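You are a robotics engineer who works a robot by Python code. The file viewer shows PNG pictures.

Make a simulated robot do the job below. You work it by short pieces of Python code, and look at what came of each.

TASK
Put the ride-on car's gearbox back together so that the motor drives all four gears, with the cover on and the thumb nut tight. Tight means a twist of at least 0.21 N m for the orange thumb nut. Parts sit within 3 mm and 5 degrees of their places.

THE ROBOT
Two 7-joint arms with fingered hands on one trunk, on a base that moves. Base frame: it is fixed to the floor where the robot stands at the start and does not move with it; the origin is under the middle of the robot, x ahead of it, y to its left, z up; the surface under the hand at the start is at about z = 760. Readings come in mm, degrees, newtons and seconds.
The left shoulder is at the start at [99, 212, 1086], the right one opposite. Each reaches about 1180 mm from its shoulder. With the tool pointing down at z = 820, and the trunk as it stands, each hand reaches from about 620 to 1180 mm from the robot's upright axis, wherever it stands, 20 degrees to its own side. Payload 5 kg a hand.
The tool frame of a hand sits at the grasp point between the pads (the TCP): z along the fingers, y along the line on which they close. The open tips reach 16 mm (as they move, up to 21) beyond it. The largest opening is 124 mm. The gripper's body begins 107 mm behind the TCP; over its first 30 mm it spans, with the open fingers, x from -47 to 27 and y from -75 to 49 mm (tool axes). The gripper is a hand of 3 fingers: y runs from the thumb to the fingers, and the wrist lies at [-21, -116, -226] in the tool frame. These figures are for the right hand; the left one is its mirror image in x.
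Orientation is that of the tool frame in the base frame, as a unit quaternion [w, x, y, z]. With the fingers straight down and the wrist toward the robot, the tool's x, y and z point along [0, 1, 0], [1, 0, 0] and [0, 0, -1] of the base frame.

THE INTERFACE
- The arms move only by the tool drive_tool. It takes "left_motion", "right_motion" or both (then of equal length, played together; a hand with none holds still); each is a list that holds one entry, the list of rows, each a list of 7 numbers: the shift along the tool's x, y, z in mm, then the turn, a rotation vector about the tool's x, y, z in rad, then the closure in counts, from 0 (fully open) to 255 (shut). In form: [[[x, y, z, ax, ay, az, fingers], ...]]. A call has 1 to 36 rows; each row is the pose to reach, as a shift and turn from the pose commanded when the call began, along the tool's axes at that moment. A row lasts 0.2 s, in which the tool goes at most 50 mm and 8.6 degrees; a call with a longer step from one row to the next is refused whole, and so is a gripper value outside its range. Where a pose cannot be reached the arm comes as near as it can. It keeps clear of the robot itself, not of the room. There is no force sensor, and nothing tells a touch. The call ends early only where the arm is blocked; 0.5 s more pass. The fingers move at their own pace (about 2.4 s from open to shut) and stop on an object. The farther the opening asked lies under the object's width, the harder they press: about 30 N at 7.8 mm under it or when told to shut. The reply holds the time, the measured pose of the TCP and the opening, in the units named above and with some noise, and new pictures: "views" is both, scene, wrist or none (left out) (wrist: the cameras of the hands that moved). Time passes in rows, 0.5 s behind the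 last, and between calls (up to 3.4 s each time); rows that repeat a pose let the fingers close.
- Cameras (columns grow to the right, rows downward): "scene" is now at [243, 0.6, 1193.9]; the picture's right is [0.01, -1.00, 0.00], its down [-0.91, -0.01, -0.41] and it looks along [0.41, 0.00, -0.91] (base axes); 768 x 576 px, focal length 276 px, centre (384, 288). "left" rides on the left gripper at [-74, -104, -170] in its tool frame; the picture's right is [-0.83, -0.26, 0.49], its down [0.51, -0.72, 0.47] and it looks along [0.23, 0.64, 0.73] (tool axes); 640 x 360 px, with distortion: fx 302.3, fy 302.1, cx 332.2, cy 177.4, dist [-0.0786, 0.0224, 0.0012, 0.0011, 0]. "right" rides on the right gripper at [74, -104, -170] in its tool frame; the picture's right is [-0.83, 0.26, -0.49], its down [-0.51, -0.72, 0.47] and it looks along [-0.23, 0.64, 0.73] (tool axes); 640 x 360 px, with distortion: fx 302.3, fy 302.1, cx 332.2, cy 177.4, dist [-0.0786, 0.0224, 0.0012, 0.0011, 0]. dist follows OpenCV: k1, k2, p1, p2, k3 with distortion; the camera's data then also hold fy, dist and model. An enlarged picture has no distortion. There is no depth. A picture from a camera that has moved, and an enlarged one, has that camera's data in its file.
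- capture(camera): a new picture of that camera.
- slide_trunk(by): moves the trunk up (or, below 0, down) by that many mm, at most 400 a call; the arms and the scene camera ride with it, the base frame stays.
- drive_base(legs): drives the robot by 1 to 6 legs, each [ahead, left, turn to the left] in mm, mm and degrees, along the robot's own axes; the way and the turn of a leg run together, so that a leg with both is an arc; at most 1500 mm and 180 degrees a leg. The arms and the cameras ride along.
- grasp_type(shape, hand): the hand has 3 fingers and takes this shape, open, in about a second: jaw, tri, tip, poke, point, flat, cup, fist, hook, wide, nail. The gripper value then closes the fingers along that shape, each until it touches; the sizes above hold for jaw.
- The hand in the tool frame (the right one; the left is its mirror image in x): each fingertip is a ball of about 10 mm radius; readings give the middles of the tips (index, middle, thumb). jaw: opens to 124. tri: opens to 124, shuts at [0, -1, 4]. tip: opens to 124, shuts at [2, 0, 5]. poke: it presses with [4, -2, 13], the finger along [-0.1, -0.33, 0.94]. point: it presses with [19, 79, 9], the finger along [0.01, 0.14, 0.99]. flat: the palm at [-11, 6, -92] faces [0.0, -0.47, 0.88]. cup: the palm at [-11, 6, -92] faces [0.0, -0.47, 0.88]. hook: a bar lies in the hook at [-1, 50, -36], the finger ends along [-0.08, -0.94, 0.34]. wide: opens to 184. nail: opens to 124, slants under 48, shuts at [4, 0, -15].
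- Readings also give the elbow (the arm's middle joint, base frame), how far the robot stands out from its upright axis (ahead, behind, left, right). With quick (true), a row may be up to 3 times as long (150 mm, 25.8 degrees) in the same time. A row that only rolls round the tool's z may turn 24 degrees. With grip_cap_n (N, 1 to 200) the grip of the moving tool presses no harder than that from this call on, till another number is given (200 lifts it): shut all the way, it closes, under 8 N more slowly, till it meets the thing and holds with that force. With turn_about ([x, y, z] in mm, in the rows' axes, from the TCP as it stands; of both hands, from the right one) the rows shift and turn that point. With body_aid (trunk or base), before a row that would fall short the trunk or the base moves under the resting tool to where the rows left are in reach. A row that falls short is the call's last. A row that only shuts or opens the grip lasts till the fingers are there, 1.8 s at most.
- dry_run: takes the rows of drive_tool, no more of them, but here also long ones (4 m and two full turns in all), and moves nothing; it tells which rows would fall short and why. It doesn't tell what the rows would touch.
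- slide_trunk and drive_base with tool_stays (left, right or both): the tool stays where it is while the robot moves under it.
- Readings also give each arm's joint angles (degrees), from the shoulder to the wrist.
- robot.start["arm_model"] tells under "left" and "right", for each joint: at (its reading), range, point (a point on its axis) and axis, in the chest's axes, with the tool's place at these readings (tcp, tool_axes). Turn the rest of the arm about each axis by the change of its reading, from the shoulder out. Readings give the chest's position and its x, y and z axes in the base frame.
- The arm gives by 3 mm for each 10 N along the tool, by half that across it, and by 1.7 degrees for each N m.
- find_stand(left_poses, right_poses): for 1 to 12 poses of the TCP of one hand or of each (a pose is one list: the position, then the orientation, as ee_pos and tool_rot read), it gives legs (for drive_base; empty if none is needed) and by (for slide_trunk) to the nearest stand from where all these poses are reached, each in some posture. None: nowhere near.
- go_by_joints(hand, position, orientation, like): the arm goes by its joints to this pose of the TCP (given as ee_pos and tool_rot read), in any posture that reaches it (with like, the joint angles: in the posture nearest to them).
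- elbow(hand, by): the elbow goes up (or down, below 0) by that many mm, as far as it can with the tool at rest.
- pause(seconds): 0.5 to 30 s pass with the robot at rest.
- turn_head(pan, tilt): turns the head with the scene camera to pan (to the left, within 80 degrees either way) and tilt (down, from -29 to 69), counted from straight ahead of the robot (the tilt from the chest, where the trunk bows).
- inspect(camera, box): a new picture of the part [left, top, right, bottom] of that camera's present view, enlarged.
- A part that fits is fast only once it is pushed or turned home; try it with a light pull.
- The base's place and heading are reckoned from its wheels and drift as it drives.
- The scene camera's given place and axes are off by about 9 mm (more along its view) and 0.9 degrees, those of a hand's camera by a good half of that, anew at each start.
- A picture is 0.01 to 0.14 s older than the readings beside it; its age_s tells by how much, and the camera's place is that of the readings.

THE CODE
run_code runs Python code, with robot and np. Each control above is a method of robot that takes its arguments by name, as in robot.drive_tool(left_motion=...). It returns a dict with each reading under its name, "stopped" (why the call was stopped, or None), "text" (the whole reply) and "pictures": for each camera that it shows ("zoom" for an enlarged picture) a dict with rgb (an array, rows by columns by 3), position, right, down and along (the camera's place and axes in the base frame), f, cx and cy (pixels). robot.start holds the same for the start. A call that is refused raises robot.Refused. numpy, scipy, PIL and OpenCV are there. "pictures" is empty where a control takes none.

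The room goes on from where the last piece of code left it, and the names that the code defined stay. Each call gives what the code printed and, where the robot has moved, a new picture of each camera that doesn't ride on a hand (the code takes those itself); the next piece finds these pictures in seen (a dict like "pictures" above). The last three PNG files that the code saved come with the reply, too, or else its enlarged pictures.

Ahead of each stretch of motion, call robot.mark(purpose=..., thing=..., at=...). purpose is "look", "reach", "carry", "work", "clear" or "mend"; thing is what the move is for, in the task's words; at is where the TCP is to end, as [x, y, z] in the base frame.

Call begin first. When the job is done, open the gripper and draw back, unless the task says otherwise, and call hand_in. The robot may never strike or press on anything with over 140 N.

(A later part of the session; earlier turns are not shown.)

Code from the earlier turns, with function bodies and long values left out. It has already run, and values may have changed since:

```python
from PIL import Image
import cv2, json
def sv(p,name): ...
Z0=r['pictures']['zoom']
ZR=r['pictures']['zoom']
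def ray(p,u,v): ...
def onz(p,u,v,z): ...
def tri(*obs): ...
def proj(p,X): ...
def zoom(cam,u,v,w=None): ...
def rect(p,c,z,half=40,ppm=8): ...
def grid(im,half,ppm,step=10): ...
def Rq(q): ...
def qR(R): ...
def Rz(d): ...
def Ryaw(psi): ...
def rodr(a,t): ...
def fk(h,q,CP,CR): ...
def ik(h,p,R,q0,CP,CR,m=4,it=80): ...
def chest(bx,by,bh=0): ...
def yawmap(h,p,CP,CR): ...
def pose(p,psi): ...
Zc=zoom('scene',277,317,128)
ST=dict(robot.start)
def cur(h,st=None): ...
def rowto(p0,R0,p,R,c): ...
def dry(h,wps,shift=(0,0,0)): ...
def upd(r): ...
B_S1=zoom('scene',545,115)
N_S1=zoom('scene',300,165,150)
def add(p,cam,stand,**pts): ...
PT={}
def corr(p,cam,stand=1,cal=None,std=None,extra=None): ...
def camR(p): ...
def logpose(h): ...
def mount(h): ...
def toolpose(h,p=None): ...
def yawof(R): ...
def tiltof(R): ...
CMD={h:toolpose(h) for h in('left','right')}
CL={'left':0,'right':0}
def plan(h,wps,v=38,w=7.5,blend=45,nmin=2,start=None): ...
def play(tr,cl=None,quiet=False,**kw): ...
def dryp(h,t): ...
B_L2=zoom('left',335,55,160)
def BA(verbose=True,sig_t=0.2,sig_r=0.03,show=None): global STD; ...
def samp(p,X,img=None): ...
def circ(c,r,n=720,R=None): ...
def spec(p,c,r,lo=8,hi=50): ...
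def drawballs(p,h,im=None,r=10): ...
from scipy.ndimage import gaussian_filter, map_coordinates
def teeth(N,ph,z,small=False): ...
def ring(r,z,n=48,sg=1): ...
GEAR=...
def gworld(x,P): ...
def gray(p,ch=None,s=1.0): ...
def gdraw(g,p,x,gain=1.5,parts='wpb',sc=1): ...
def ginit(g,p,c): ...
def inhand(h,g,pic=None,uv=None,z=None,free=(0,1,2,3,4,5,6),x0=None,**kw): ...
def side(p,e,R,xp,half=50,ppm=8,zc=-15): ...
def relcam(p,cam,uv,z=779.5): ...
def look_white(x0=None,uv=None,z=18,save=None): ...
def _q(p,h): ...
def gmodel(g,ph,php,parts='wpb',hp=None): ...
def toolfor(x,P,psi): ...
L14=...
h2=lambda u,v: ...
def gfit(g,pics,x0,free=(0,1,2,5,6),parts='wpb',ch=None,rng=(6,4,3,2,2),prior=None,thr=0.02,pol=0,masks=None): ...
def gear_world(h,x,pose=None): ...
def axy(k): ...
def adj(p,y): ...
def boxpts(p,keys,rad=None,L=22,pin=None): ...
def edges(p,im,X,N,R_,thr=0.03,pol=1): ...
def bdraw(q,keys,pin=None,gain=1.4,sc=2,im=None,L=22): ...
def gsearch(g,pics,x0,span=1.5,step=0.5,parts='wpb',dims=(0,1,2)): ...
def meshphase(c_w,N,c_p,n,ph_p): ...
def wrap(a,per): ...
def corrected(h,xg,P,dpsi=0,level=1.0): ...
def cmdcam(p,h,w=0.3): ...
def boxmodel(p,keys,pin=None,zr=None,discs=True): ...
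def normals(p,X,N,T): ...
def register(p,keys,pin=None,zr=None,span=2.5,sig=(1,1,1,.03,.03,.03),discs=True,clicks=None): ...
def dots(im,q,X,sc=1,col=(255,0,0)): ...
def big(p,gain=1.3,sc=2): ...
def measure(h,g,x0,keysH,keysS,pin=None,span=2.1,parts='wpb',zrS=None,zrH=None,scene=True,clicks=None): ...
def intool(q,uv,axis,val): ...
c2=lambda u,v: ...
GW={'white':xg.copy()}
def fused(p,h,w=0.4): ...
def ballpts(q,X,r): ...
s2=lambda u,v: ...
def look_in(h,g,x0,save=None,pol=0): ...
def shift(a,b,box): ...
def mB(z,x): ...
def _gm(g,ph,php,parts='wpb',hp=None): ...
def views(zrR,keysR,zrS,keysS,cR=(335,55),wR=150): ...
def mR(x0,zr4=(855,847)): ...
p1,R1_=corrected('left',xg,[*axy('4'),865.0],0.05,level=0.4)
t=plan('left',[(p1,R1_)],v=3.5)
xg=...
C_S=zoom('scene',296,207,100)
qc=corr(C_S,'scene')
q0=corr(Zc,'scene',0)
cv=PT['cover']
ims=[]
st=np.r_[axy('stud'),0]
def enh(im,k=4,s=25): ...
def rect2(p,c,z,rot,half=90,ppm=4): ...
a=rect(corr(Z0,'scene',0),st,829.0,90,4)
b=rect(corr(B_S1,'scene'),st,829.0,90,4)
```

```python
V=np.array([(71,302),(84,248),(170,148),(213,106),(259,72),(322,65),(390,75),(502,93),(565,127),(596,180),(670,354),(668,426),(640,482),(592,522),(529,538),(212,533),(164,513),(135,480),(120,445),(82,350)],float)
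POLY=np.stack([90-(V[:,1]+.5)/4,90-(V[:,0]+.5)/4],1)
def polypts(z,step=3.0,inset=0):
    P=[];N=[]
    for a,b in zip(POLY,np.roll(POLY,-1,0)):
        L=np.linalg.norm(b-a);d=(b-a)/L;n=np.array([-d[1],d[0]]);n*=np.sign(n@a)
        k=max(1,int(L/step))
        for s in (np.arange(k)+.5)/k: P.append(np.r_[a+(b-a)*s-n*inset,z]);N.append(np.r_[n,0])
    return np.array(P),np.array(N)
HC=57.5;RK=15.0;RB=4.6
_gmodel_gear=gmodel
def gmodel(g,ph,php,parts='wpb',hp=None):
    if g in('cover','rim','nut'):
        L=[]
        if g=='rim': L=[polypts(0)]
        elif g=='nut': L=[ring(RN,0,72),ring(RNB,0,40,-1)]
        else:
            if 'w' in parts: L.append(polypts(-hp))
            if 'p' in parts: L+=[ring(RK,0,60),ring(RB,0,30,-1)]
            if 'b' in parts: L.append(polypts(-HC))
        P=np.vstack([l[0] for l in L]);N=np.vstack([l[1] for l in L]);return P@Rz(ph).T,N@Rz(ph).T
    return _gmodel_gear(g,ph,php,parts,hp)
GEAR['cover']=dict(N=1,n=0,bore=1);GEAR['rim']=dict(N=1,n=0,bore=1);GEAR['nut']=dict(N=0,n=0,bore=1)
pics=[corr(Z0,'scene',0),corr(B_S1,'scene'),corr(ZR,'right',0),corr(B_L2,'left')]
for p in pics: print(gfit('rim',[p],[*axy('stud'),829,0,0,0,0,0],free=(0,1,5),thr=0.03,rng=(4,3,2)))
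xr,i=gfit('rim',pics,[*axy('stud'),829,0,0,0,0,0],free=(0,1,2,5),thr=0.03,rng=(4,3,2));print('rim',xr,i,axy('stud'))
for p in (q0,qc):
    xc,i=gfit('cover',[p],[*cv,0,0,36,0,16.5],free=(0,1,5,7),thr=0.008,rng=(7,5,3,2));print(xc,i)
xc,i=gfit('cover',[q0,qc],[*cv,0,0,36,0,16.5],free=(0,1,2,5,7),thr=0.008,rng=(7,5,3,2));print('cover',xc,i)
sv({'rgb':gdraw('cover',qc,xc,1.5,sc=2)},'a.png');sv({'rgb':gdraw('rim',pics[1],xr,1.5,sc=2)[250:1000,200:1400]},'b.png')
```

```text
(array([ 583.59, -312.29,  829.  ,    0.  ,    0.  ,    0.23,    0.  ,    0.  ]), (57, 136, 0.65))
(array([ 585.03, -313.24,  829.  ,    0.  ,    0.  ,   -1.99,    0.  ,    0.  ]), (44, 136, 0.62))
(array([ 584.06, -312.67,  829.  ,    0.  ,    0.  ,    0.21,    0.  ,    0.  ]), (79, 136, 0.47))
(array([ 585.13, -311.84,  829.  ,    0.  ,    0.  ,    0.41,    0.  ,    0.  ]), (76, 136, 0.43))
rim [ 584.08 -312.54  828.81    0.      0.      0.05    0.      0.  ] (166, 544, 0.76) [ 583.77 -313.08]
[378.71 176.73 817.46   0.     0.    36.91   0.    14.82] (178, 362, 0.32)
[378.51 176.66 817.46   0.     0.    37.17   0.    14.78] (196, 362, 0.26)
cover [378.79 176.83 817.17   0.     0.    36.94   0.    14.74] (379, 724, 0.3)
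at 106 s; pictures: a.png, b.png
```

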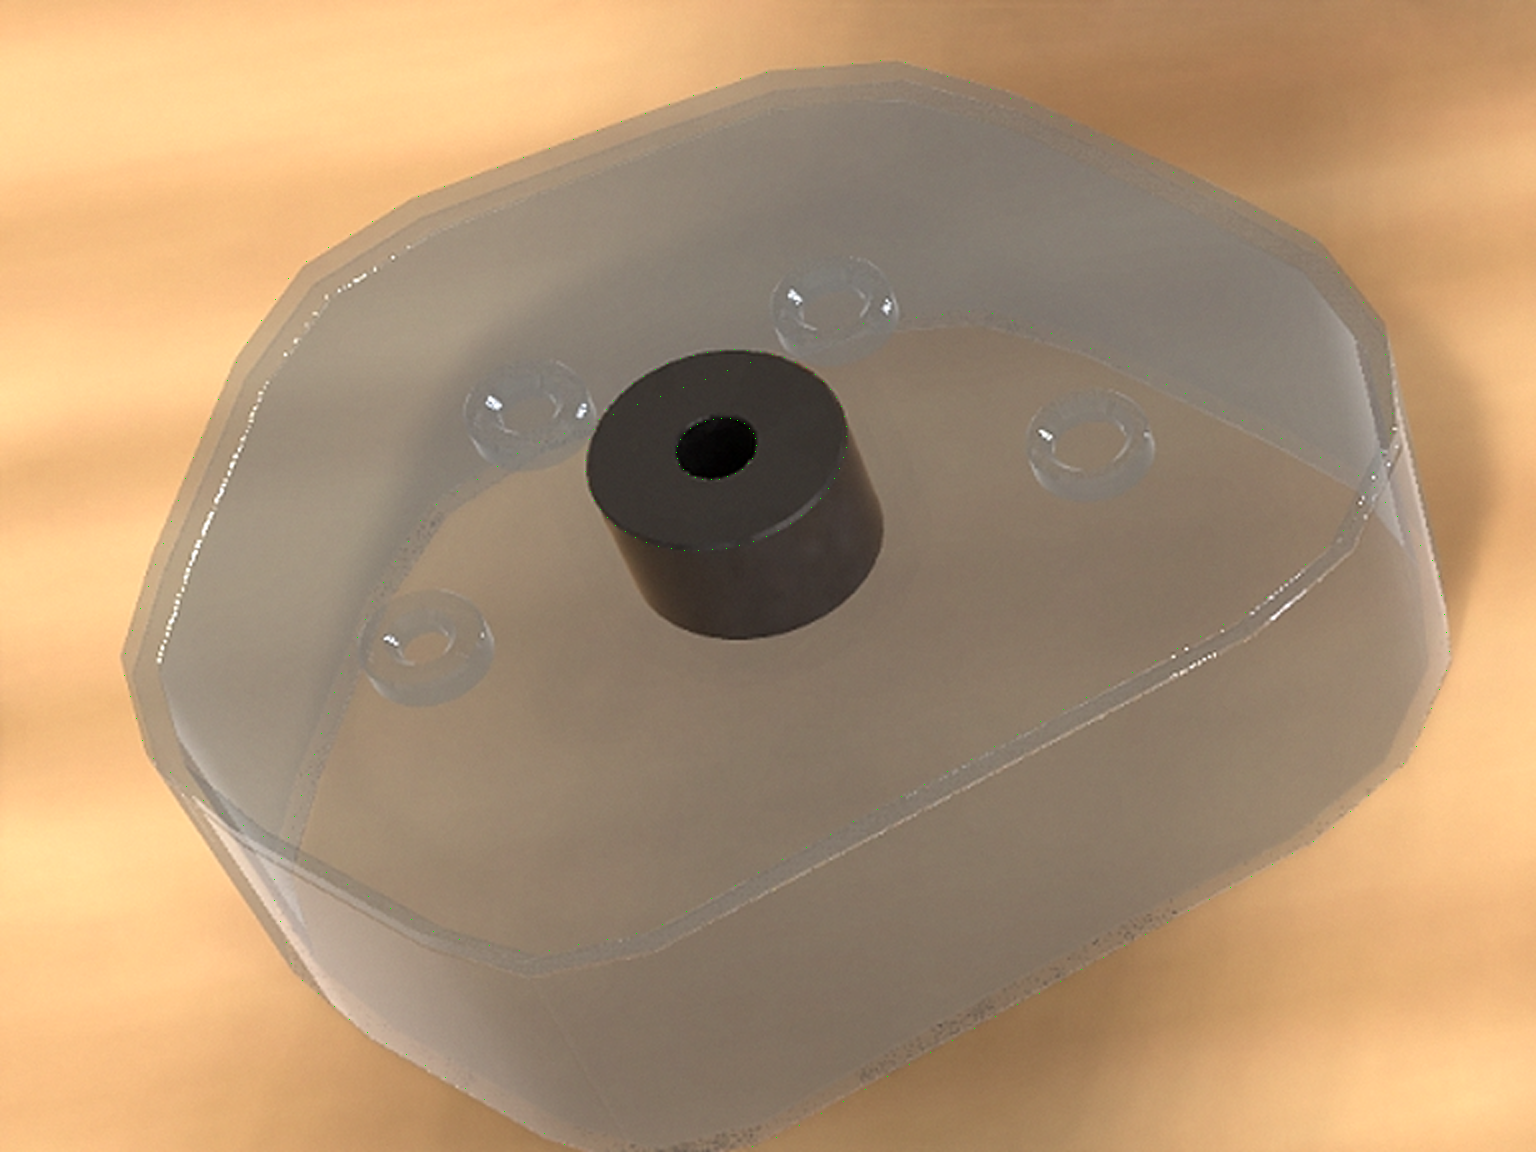

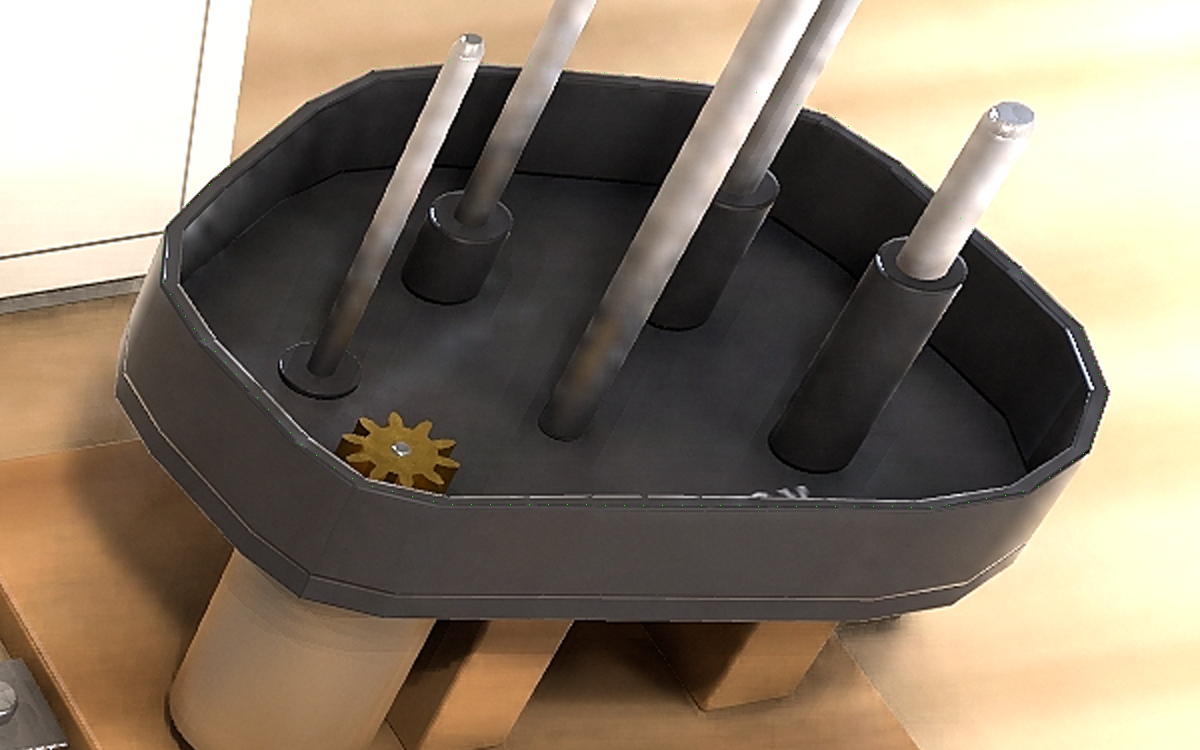

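```python
XC=xc.copy();p0,R0_=CMD['left']
psi1=-28
hov=np.r_[XC[:2],872.]-Rz(psi1)@np.array([1.7,0,0])
t=plan('left',[(p0+[0,0,95],R0_),((470,-20,965),psi1),((hov[0]+5,hov[1]-10,935),psi1),(hov,psi1)],v=40,blend=45)
print(np.array([a for a,_ in t]))
ok=dryp('left',t+[(hov-[0,0,55],Ryaw(psi1))])
if ok:
    robot.mark(purpose='reach',thing='cover',at=[float(v) for v in hov])
    r=play({'left':t})
    r=upd(robot.grasp_type(shape='tri',hand='left'));CL['left']=0
    L20=robot.capture(camera='left')['pictures']['left'];sv(L20,'a.png')
    sv(zoom('scene',548,110,100),'b.png');sv({'rgb':big(zoom('right',322,68,128),1.3)},'c.png')
```

```text
[[ 581.46 -351.27  861.54]
 [ 581.46 -351.27  888.15]
 [ 579.89 -346.6   923.42]
 [ 572.86 -325.71  942.63]
 [ 560.88 -290.11  947.25]
 [ 548.18 -252.35  949.73]
 [ 535.47 -214.59  952.21]
 [ 522.77 -176.83  954.69]
 [ 510.06 -139.08  957.18]
 [ 497.36 -101.32  959.66]
 [ 484.66  -63.56  962.14]
 [ 471.11  -26.22  962.89]
 [ 455.77   10.25  960.01]
 [ 439.11   46.07  954.44]
 [ 422.39   81.86  948.71]
 [ 405.66  117.64  942.99]
 [ 389.62  151.92  935.56]
 [ 380.57  171.03  910.89]
 [ 378.33  175.55  885.1 ]
 [ 377.29  177.63  872.  ]]
dry 21 every row is in reach
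left t 110.4 rows 20 at [377.41 176.24 872.57] err [ 0.12 -1.39  0.57] yaw -27.96 tilt [ 0.13 -0.07] gap 35.4 cl 184.0 
   tips [[-3.5, 27.4, -15.2], [11.9, -4.1, -57.6], [-1.4, -28.8, -17.5]] q [120.7, 68.9, -82.2, 137.4, 65.3, -65.5, 45.2] chest [-133.3, 1.1, 1098.9]
at 112 s; pictures: scene, a.png, b.png, c.png
```

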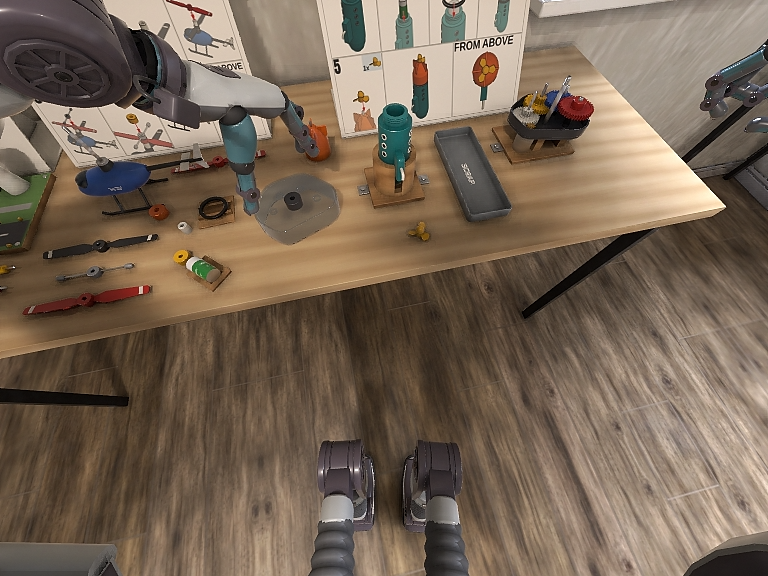

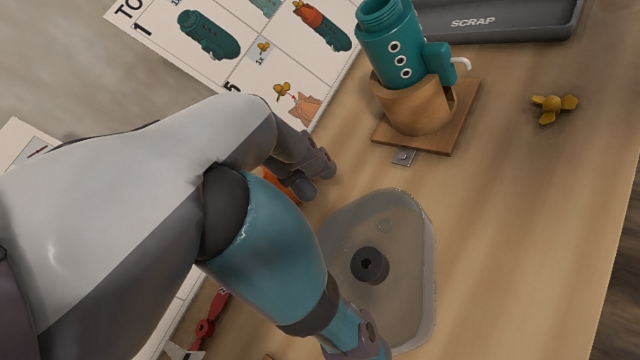

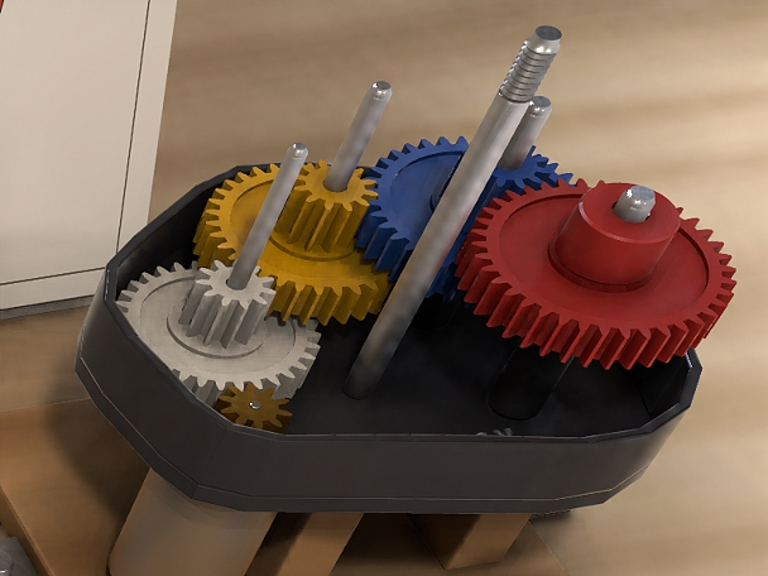

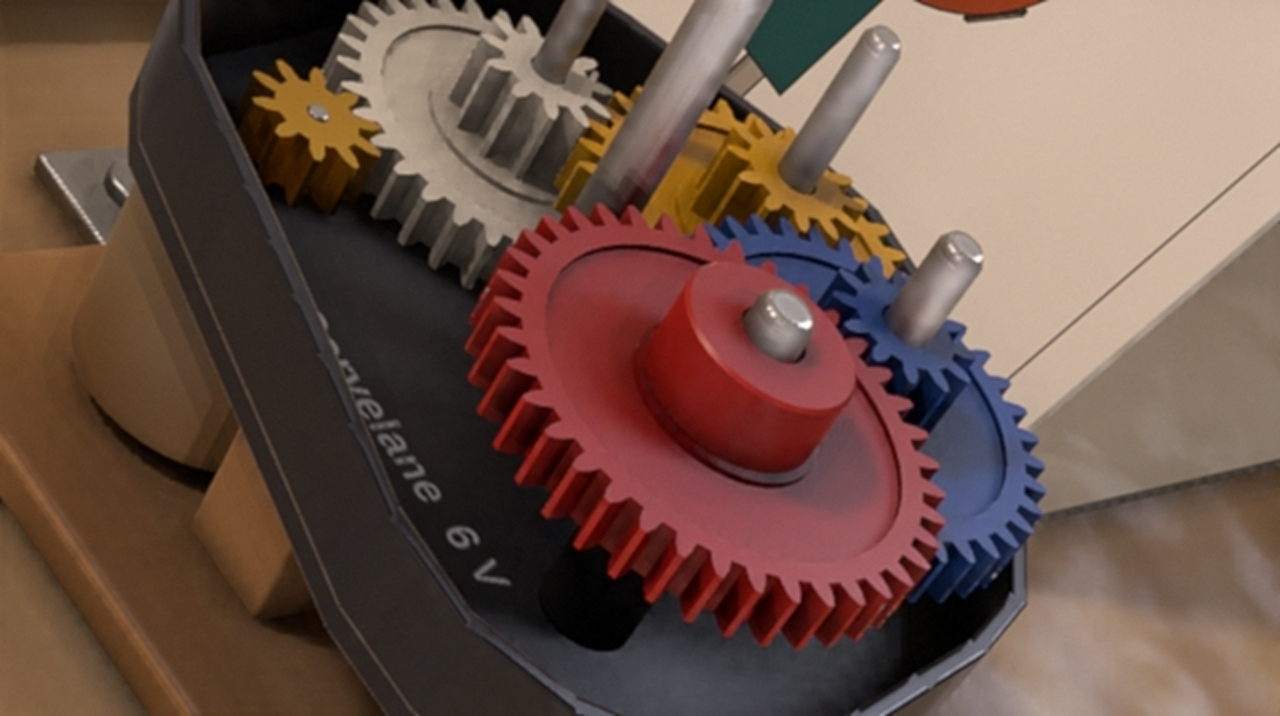

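```python
import inspect as _insp
print(CMD,CL)
print({k:(v if not hasattr(v,'shape') else v.shape) for k,v in ST.items() if k not in('text','pictures')})
print(XC)
r=robot.capture(camera='left'); p=r['pictures']['left']; L21=p
sv(p,'l21.png')
print({k:v for k,v in p.items() if k!='rgb'})
```

```text
{'left': (array([377.29, 177.63, 872.  ]), array([[ 0.47,  0.88,  0.  ],
       [ 0.88, -0.47,  0.  ],
       [ 0.  ,  0.  , -1.  ]])), 'right': (array([ 470., -545.,  885.]), array([[-0.71,  0.71,  0.  ],
       [ 0.71,  0.71,  0.  ],
       [ 0.  ,  0.  , -1.  ]]))} {'left': 0, 'right': 190.0}
{'stopped': None, 'clock': 111.3, 'left_ee_pos': [377.1, 178.2, 872.3], 'left_tool_rot': [0.001, 0.857, 0.515, -0.001], 'left_finger_gap': 114.7, 'left_shape': 'tri', 'left_fingertips': [[-11.9, 70.2, 5.2], [13.5, 63.3, 5.4], [-0.8, -69.9, 3.1]], 'left_joint angles': [120.7, 68.9, -82.2, 137.3, 65.4, -65.5, 45.1], 'left_elbow': [89.7, 645.7, 1069.9], 'right_ee_pos': [470.0, -543.8, 885.7], 'right_tool_rot': [0.001, 0.381, 0.925, 0.002], 'right_finger_gap': 31.5, 'right_shape': 'nail', 'right_fingertips': [[3.4, 25.2, -13.6], [-13.0, -3.6, -56.5], [2.0, -26.5, -15.4]], 'right_joint angles': [3.6, 99.3, 27.9, 95.1, 122.7, -55.6, -44.8], 'right_elbow': [-39.5, -678.2, 1148.7], 'trunk travel left (down, up)': [-275.0, 289.0], 'robot x, y, heading': [-213.5, 0.3, 0.1], 'stands out': [743.0, 297.0, 722.0, 782.0], 'chest position': [-133.1, 1.1, 1098.9], 'chest axes': [[0.8076, 0.0019, -0.5897], [-0.0023, 1.0, 0.0], [0.5897, 0.0014, 0.8076]], 'head pan, tilt': [0.5, 65.7], 'arm_model': {'left': {'at': [119.57, 33.33, -50.16, 118.25, 61.97, -115.17, 65.75], 'range': [[-66.0, 170.0], [-23.0, 147.0], [-147.0, 147.0], [2.0, 144.0], [-164.0, 164.0], [-115.0, 115.0], [-172.0, 172.0]], 'point': [[20.0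, 127.9, 0.0], [20.0, 211.7, 0.0], [124.3, 290.6, 59.2], [369.4, 451.6, 224.8], [351.0, 341.5, 318.5], [261.2, 93.6, 462.4], [313.8, 93.7, 446.4]], 'axis': [[0.0, -1.0, 0.0], [-0.4936, 0.0, 0.8697], [-0.7266, -0.5495, -0.4124], [0.6852, -0.5352, -0.4941], [0.2992, 0.8252, -0.4791], [-0.2642, -0.4108, -0.8726], [-0.9571, -0.0001, 0.2898]], 'slides': [False, False, False, False, False, False, False], 'tcp': [487.7, 72.3, 348.6], 'tool_axes': [[-0.0002, 1.0, -0.0001], [0.8074, 0.0002, 0.59], [0.59, 0.0, -0.8074]]}, 'right': {'at': [40.08, 93.15, 28.95, 125.79, 89.7, -85.07, 37.42], 'range': [[-66.0, 170.0], [-23.0, 147.0], [-147.0, 147.0], [2.0, 144.0], [-164.0, 164.0], [-115.0, 115.0], [-172.0, 172.0]], 'point': [[20.0, -128.0, 0.0], [20.0, -211.7, 0.0], [14.9, -355.0, 6.0], [15.9, -688.5, 53.6], [66.4, -631.4, 177.9], [159.9, -449.6, 397.9], [212.5, -449.6, 382.0]], 'axis': [[0.0, -1.0, 0.0], [-0.7651, 0.0, -0.6439], [-0.0354, -0.9985, 0.042], [-0.933, 0.048, 0.3568], [0.3113, 0.6055, 0.7325], [0.176, -0.7942, 0.5817], [0.9572, 0.0, -0.2895]], 'slides': [False, False, False, False, False, False, False], 'tcp': [386.5, -428.3, 284.2], 'tool_axes': [[-0.0001, 1.0, -0.0001], [0.8073, 0.0001, 0.5902], [0.5902, -0.0001, -0.8073]]}}, "left joints allow a turn about the tool's z of": [220.0, -120.0], "right joints allow a turn about the tool's z of": [220.0, -140.0]}
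[378.79 176.83 817.17   0.     0.    36.94   0.    14.74]
{'position': array([ 251.4,  161. , 1043.9]), 'right': array([-0.62, -0.61, -0.49]), 'down': array([-0.4 ,  0.78, -0.47]), 'along': array([ 0.68, -0.1 , -0.73]), 'f': 302.3, 'cx': 332.2, 'cy': 177.4, 'fy': 302.1, 'dist': array([-0.08,  0.02,  0.  ,  0.  ,  0.  ]), 'model': 'radial', 'age_s': 0.099}
at 112 s; pictures: l21.png
```

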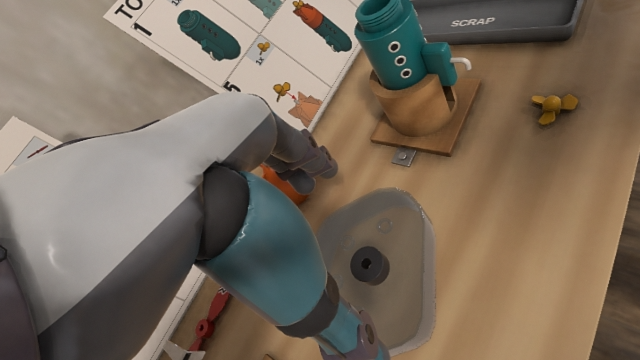

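```python
z=zoom('left',372,268,170)
ZC2=z
q=cmdcam(z,'left')
x,info=gfit('cover',[q],XC,free=(0,1,5),parts='wpb',thr=0.008)[:2] if False else (None,None)
res=gfit('cover',[q],XC,free=(0,1,5),parts='wpb',thr=0.008)
print(res)
```

```text
(array([380.21, 177.43, 817.17,   0.  ,   0.  ,  36.57,   0.  ,  14.74]), (132, 362, 0.24))
at 112 s; pictures: 511_zoom.png
```

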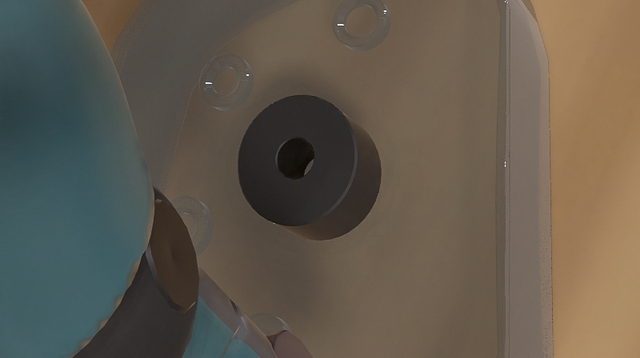

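```python
x1=res[0]
im=gdraw('cover',q,x1,1.8,'wpb',2)
sv(im,'c1.png') if not hasattr(im,'save') else im.save('c1.png')
print(type(im))
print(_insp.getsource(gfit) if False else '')
print(q['position'],corr(z,'left')['position'])
for qq in [q,corr(z,'left')]:
    r_=gfit('cover',[qq],XC,free=(0,1,5),parts='p',thr=0.008);print(r_)
    r_=gfit('cover',[qq],XC,free=(0,1,2,5),parts='wpb',thr=0.008);print(r_)
```

```text
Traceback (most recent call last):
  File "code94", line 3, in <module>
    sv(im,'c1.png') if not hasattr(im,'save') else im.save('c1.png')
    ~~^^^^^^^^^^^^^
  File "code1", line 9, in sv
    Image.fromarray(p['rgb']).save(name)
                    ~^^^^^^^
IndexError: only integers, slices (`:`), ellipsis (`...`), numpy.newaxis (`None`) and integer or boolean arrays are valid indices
at 112 s; pictures: none, as the robot has not moved
```

```python
Image.fromarray(im).save('c1.png')
print(q['position'],corr(z,'left')['position'])
for qq in [q,corr(z,'left')]:
    r_=gfit('cover',[qq],XC,free=(0,1,5),parts='p',thr=0.008);print(r_)
    r_=gfit('cover',[qq],XC,free=(0,1,2,5),parts='wpb',thr=0.008);print(r_)
```

```text
[ 256.24  161.14 1047.72] [ 256.49  161.23 1048.35]
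(array([380.16, 177.39, 817.17,   0.  ,   0.  ,  33.56,   0.  ,  14.74]), (78, 90, 0.24))
(array([380.38, 177.44, 816.81,   0.  ,   0.  ,  36.52,   0.  ,  14.74]), (126, 362, 0.24))
(array([380.76, 177.52, 817.17,   0.  ,   0.  ,  31.41,   0.  ,  14.74]), (75, 90, 0.25))
(array([380.63, 177.53, 817.44,   0.  ,   0.  ,  36.53,   0.  ,  14.74]), (125, 362, 0.24))
at 112 s; pictures: c1.png
```

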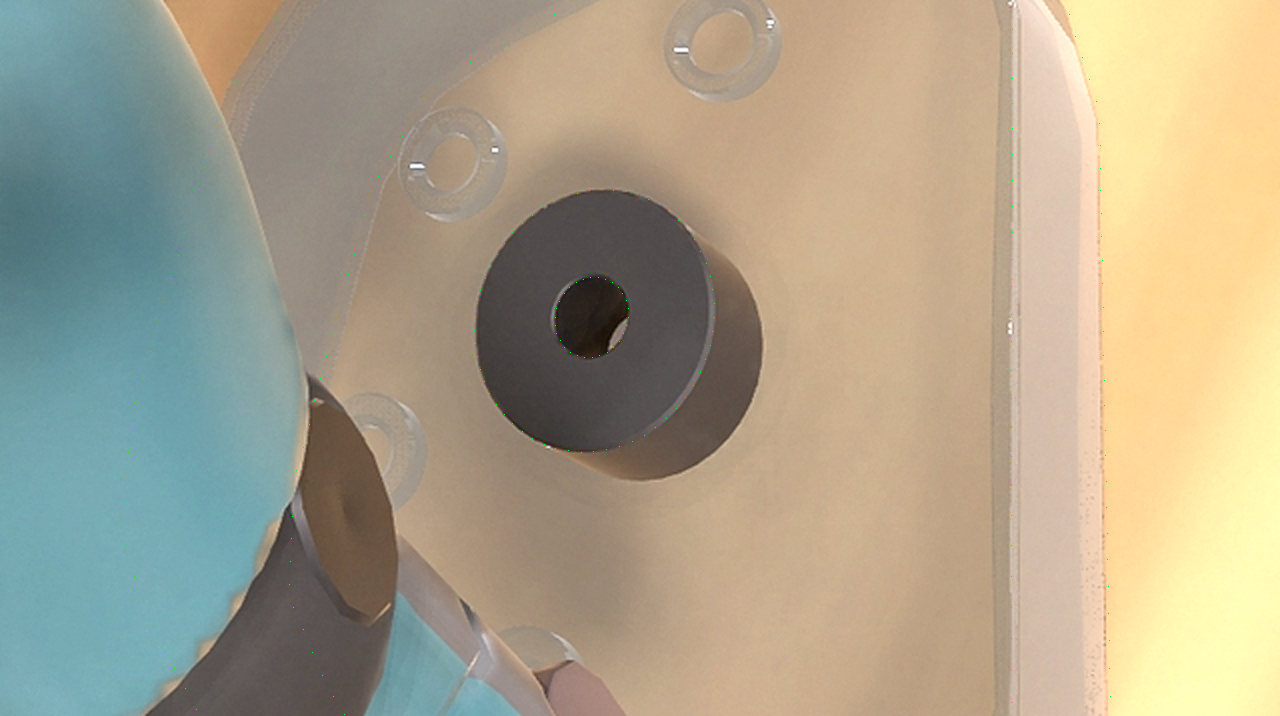

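```python
K=np.array([380.3,177.4,817.1])
Rk=Ryaw(-28)
P=K-1.7*Rk[:,1]-0.5*Rk[:,0]; P[2]=820.5
print(P)
t=plan('left',[(P,-28)],v=7,nmin=8)
print(len(t),[np.round(a[0],1) for a in t])
robot.mark(purpose='reach',thing='cover',at=[float(v) for v in P])
n=len(t)
cl=list(np.linspace(160/7,160,7))+[160]*(n-7)
r=play({'left':t},{'left':cl})
print(ST['left_ee_pos'],ST['left_finger_gap'],ST['left_fingertips'])
z=zoom('left',395,235,170);ZC3=z
L22=robot.capture(camera='left')['pictures']['left'];sv(L22,'l22.png');sv(z,'zc3.png')
```

```text
[378.56 177.76 820.5 ]
10 [array([377.3, 177.6, 869.9]), array([377.4, 177.6, 865.6]), array([377.6, 177.7, 859.1]), array([377.8, 177.7, 852.7]), array([377.9, 177.7, 846.2]), array([378.1, 177.7, 839.8]), array([378.2, 177.7, 833.4]), array([378.4, 177.7, 826.9]), array([378.5, 177.8, 822.6]), array([378.6, 177.8, 820.5])]
left t 114.0 rows 10 at [378.76 177.89 821.07] err [0.19 0.13 0.57] yaw -27.97 tilt [ 0.01 -0.15] gap 47.2 cl 160.0 
   tips [[-12.3, 32.4, 5.4], [12.9, 32.5, 5.3], [-0.9, -32.5, 2.2]] q [117.2, 69.0, -86.1, 137.1, 58.5, -61.7, 46.7] chest [-131.0, 2.1, 1096.4]
[379.5, 178.8, 821.0] 47.2 [[-12.3, 32.4, 5.4], [12.9, 32.5, 5.3], [-0.9, -32.5, 2.2]]
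at 114 s; pictures: scene, l22.png, zc3.png
```

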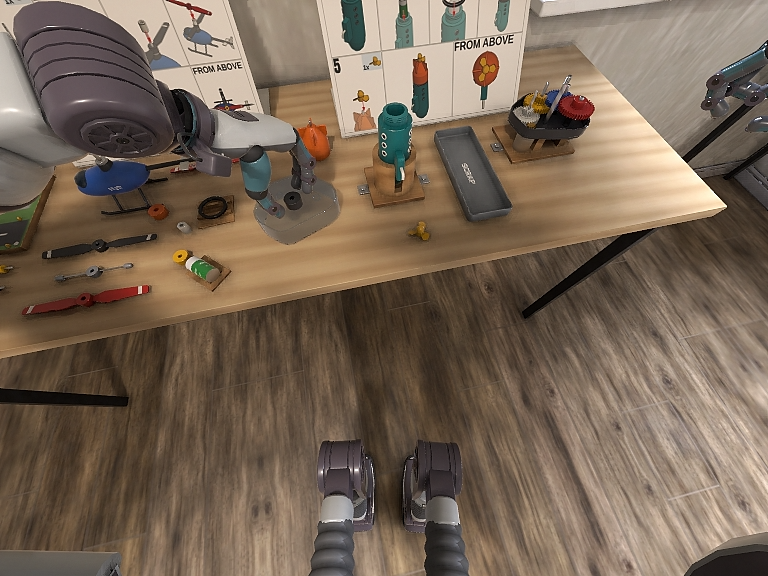

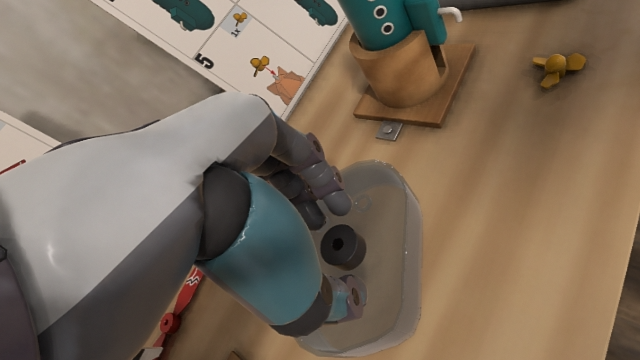

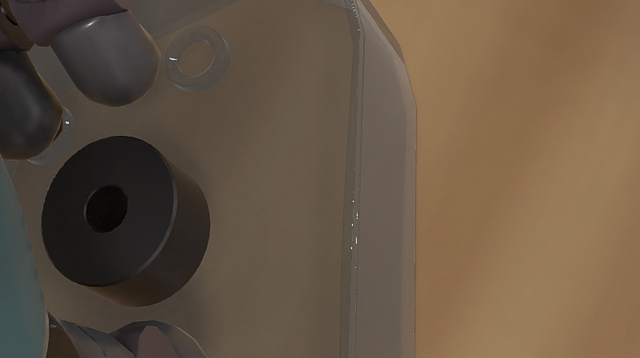

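```python
z=zoom('left',360,255,230);ZC4=z
qh=_q(z,'left')
x0=np.array([1.7,0.5,-3.5,0,0,64.5,0,14.74])
r1=gfit('cover',[qh],x0,free=(0,1,2,5),parts='wpb',thr=0.008);print(r1)
z2=zoom('left',345,248,110)
qh2=_q(z2,'left')
r2=gfit('cover',[qh,qh2],r1[0],free=(0,1,2,5),parts='wpb',thr=0.008);print(r2)
Image.fromarray(gdraw('cover',qh,r2[0],1.8,'wpb',2)).save('c1.png')
zs=zoom('scene',295,200,128); sv(zs,'zs.png')
```

```text
(array([ 2.18, -0.02, -4.43,  0.  ,  0.  , 64.32,  0.  , 14.74]), (145, 362, 0.23))
(array([ 2.04, -0.08, -4.32,  0.  ,  0.  , 64.36,  0.  , 14.74]), (201, 724, 0.26))
at 114 s; pictures: c1.png, zs.png
```

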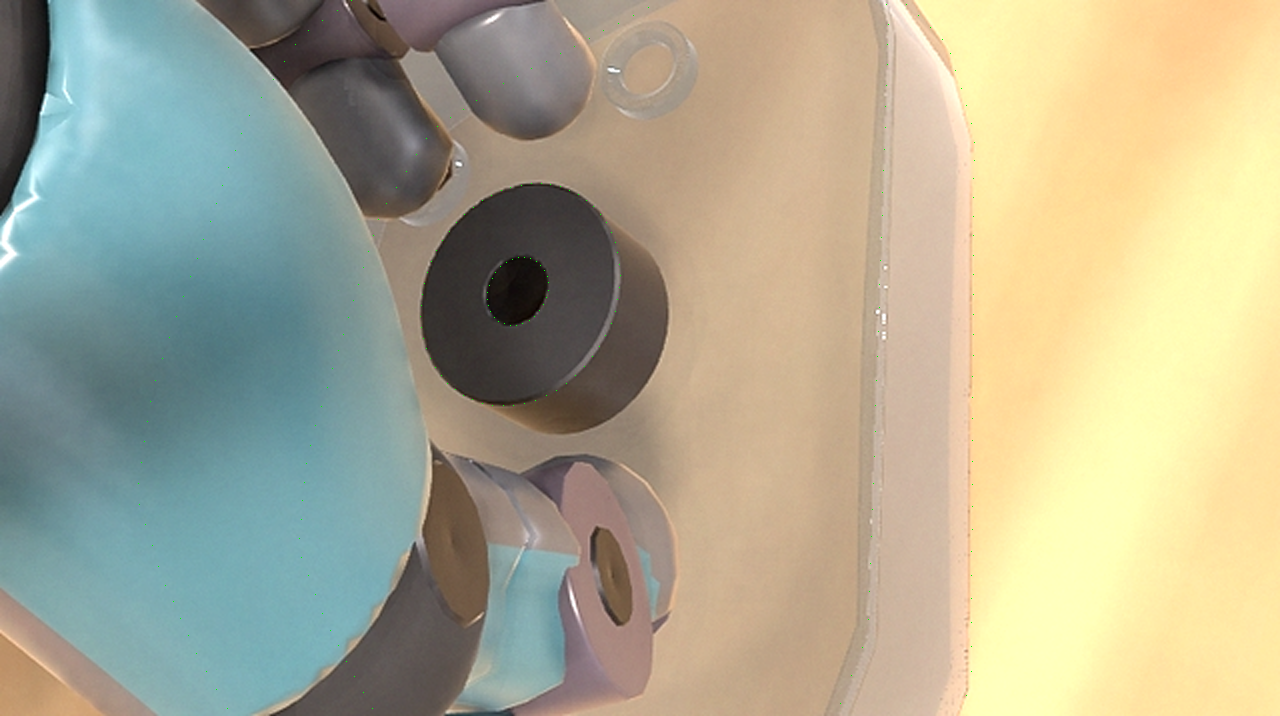

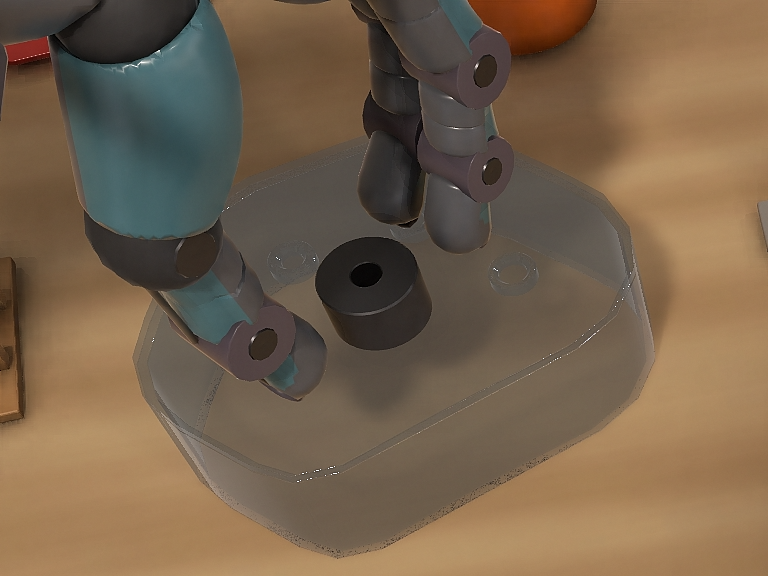

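```python
from scipy.spatial.transform import Rotation as Rot
def Rt(psi,a=-3.5): return Ryaw(psi)@Rot.from_rotvec([np.radians(a),0,0]).as_matrix()
p0,R0=CMD['left']
Pg=p0-0.4*R0[:,0]+0.3*R0[:,1]+np.array([0,0,-4.0])
t=plan('left',[(Pg,Rt(-28))],v=2,w=1.5,nmin=3)
print(len(t))
# check later poses too
t2=plan('left',[(Pg+[0,0,60],Rt(-28)),(np.array([470,0,990.]),Rt(-45)),(np.array([583,-312,970.]),Rt(-64.5)),(np.array([583,-312,887.]),Rt(-64.5))],start=(Pg,Rt(-28)))
print(len(t2))
print(dryp('left',t+t2))
```

```text
5
21
dry 26 every row is in reach
True
at 114 s; pictures: scene
```

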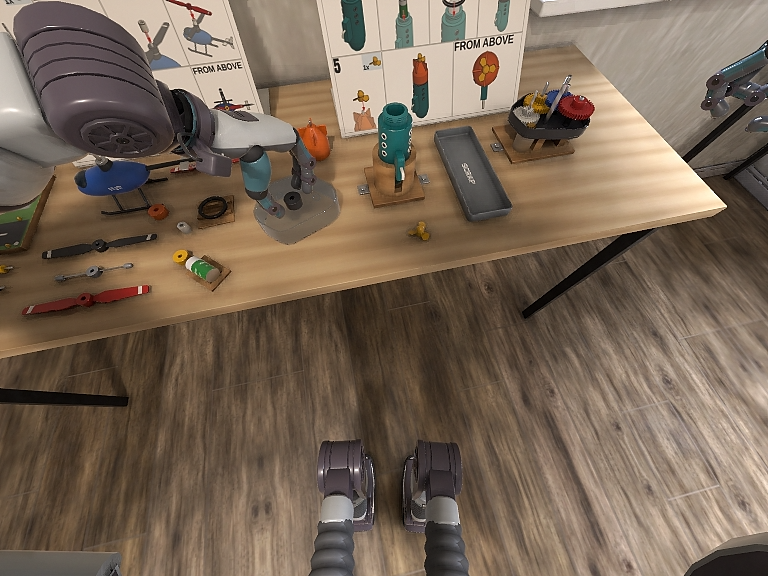

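```python
robot.mark(purpose='reach',thing='cover',at=[float(v) for v in Pg])
tt=t+[t[-1]]*3
cl=[165,170,174,178,182,255,255,255]
r=play({'left':tt},{'left':cl},grip_cap_n=25)
print(ST['left_ee_pos'],ST['left_finger_gap'],ST['left_fingertips'])
def look_cover(x0,free=(0,1,2,3,4,5),save=True,box=(355,255,250)):
    z=zoom('left',*box); qh=_q(z,'left')
    z2=zoom('left',345,248,110); qh2=_q(z2,'left')
    r_=gfit('cover',[qh,qh2],x0,free=free,parts='wpb',thr=0.008)
    if save: Image.fromarray(gdraw('cover',qh,r_[0],1.8,'wpb',2)).save('c1.png')
    return r_,(qh,qh2)
z=zoom('left',355,255,250);sv(z,'zc5.png')
zs=zoom('scene',295,200,128); sv(zs,'zs.png')
```

```text
left t 116.8 rows 8 at [379.23 178.19 820.44] err [0.59 0.93 3.94] yaw -27.96 tilt [ 2.86 -1.43] gap 21.3 cl 255.0 
   tips [[-13.7, 19.4, 5.1], [11.8, 15.8, 3.7], [-0.9, -21.7, 2.6]] q [115.7, 70.3, -86.0, 138.2, 54.4, -59.1, 48.2] chest [-131.3, 2.1, 1096.5]
[378.9, 178.8, 818.9] 21.3 [[-13.7, 19.4, 5.1], [11.8, 15.8, 3.7], [-0.9, -21.7, 2.6]]
at 117 s; pictures: scene, zc5.png, zs.png
```

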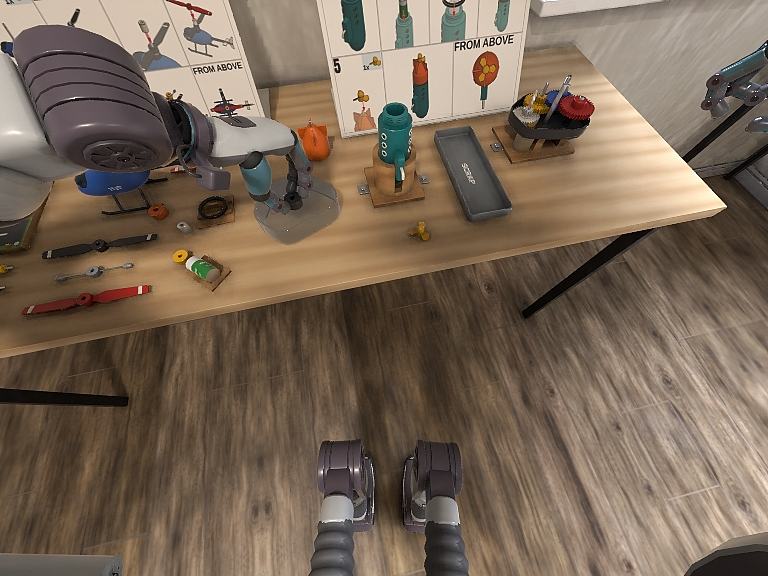

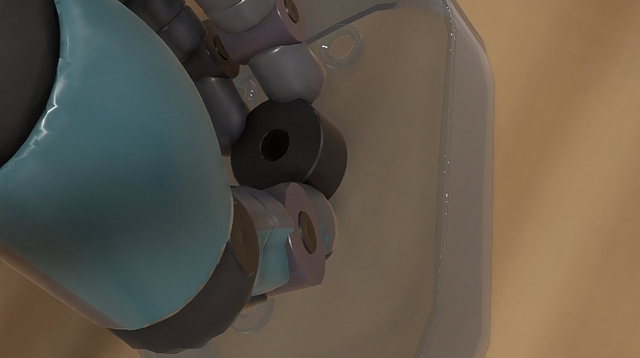

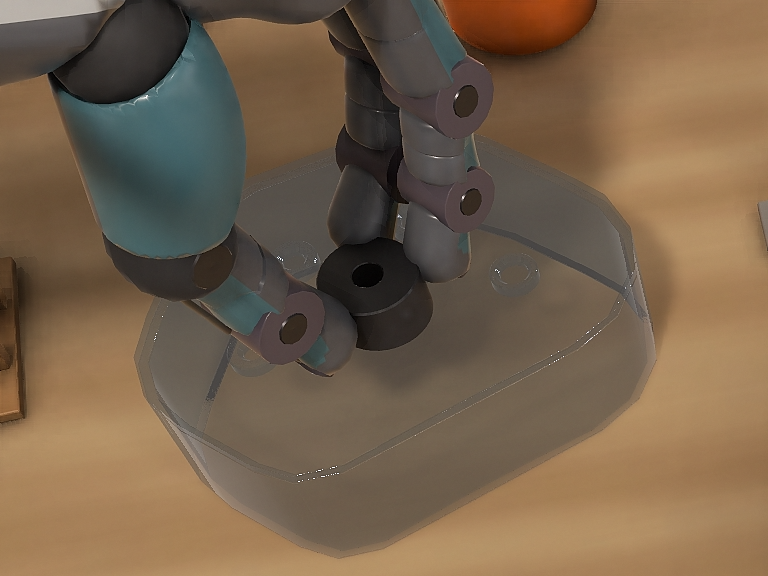

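```python
x0=np.array([0.5,0,-2.5,0,0,64.4,0,14.74])
for tx,ty in [(3.3,0),(-3.3,0),(0,3.3),(0,-3.3)]:
    x0[3]=tx;x0[4]=ty
    r_,qs=look_cover(x0.copy(),free=(0,1,2,5),save=False);print(r_)
r_,qs=look_cover(r_[0].copy());print(r_)
print(ST['left_ee_pos'],ST['left_finger_gap'],ST['left_fingertips'])
zs=zoom('scene',293,198,64); sv(zs,'zs.png')
```

```text
(array([ 1.44, -0.98, -2.76,  3.3 ,  0.  , 63.56,  0.  , 14.74]), (99, 724, 0.4))
(array([ 2.55, -0.19, -3.85, -3.3 ,  0.  , 63.65,  0.  , 14.74]), (121, 724, 0.37))
(array([ 1.2 , -1.31, -1.52,  0.  ,  3.3 , 64.34,  0.  , 14.74]), (181, 724, 0.28))
(array([ 1.56, -0.27, -3.91,  0.  , -3.3 , 62.4 ,  0.  , 14.74]), (126, 724, 0.33))
(array([ 1.75, -0.9 , -2.58,  0.62, -1.75, 62.84,  0.  , 14.74]), (133, 724, 0.36))
[378.9, 178.8, 818.9] 21.3 [[-13.7, 19.4, 5.1], [11.8, 15.8, 3.7], [-0.9, -21.7, 2.6]]
at 117 s; pictures: c1.png, zs.png
```

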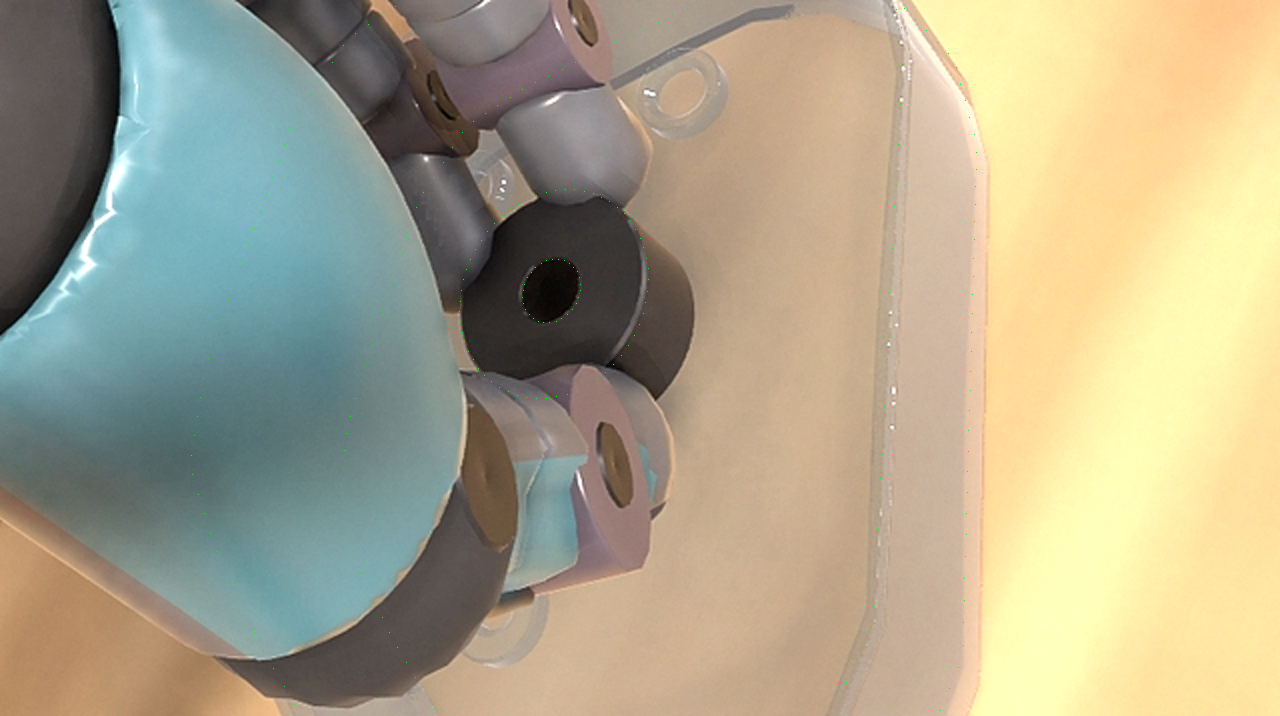

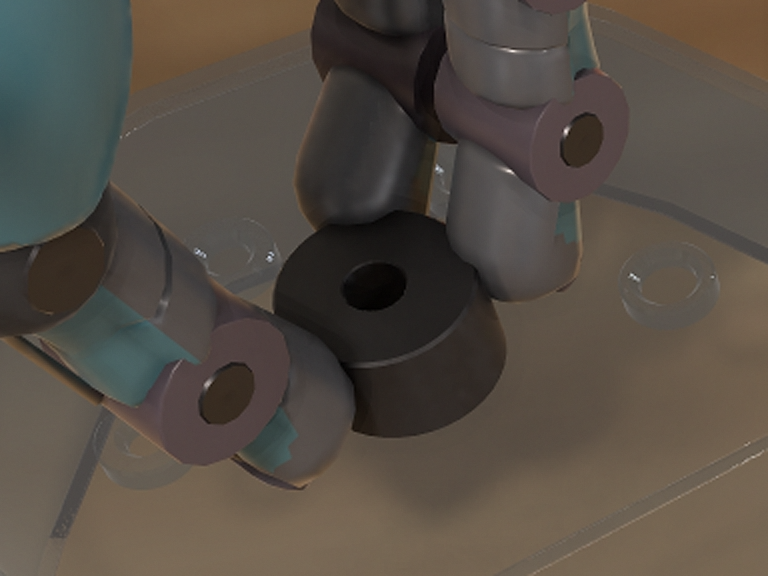

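```python
p0,R0=CMD['left']
t=[(p0+[0,0,d],R0) for d in (1,2.5,4.5,7,10)]
robot.mark(purpose='carry',thing='cover',at=[float(v) for v in t[-1][0]])
r=play({'left':t},{'left':255})
print(ST['left_ee_pos'],ST['left_finger_gap'],ST['left_fingertips'])
x0=np.array([1.2,-1.3,-1.5,0,3.3,64.3,0,14.74])
r_,qs=look_cover(x0);print(r_)
zs=zoom('scene',295,200,128); sv(zs,'zs.png')
```

```text
left t 118.3 rows 5 at [379.11 176.82 827.58] err [ 0.47 -0.44  1.08] yaw -28.01 tilt [ 2.93 -1.45] gap 20.3 cl 255.0 
   tips [[-13.7, 19.4, 5.1], [12.7, 16.8, 4.5], [0.1, -22.2, 3.6]] q [116.2, 70.4, -85.3, 138.4, 55.5, -59.7, 47.9] chest [-130.9, 2.2, 1096.4]
[377.5, 178.6, 827.0] 20.3 [[-13.7, 19.4, 5.1], [12.7, 16.8, 4.5], [0.1, -22.2, 3.6]]
(array([ 1.22, -0.89, -2.21,  0.27,  4.29, 62.54,  0.  , 14.74]), (184, 724, 0.28))
at 118 s; pictures: scene, c1.png, zs.png
```

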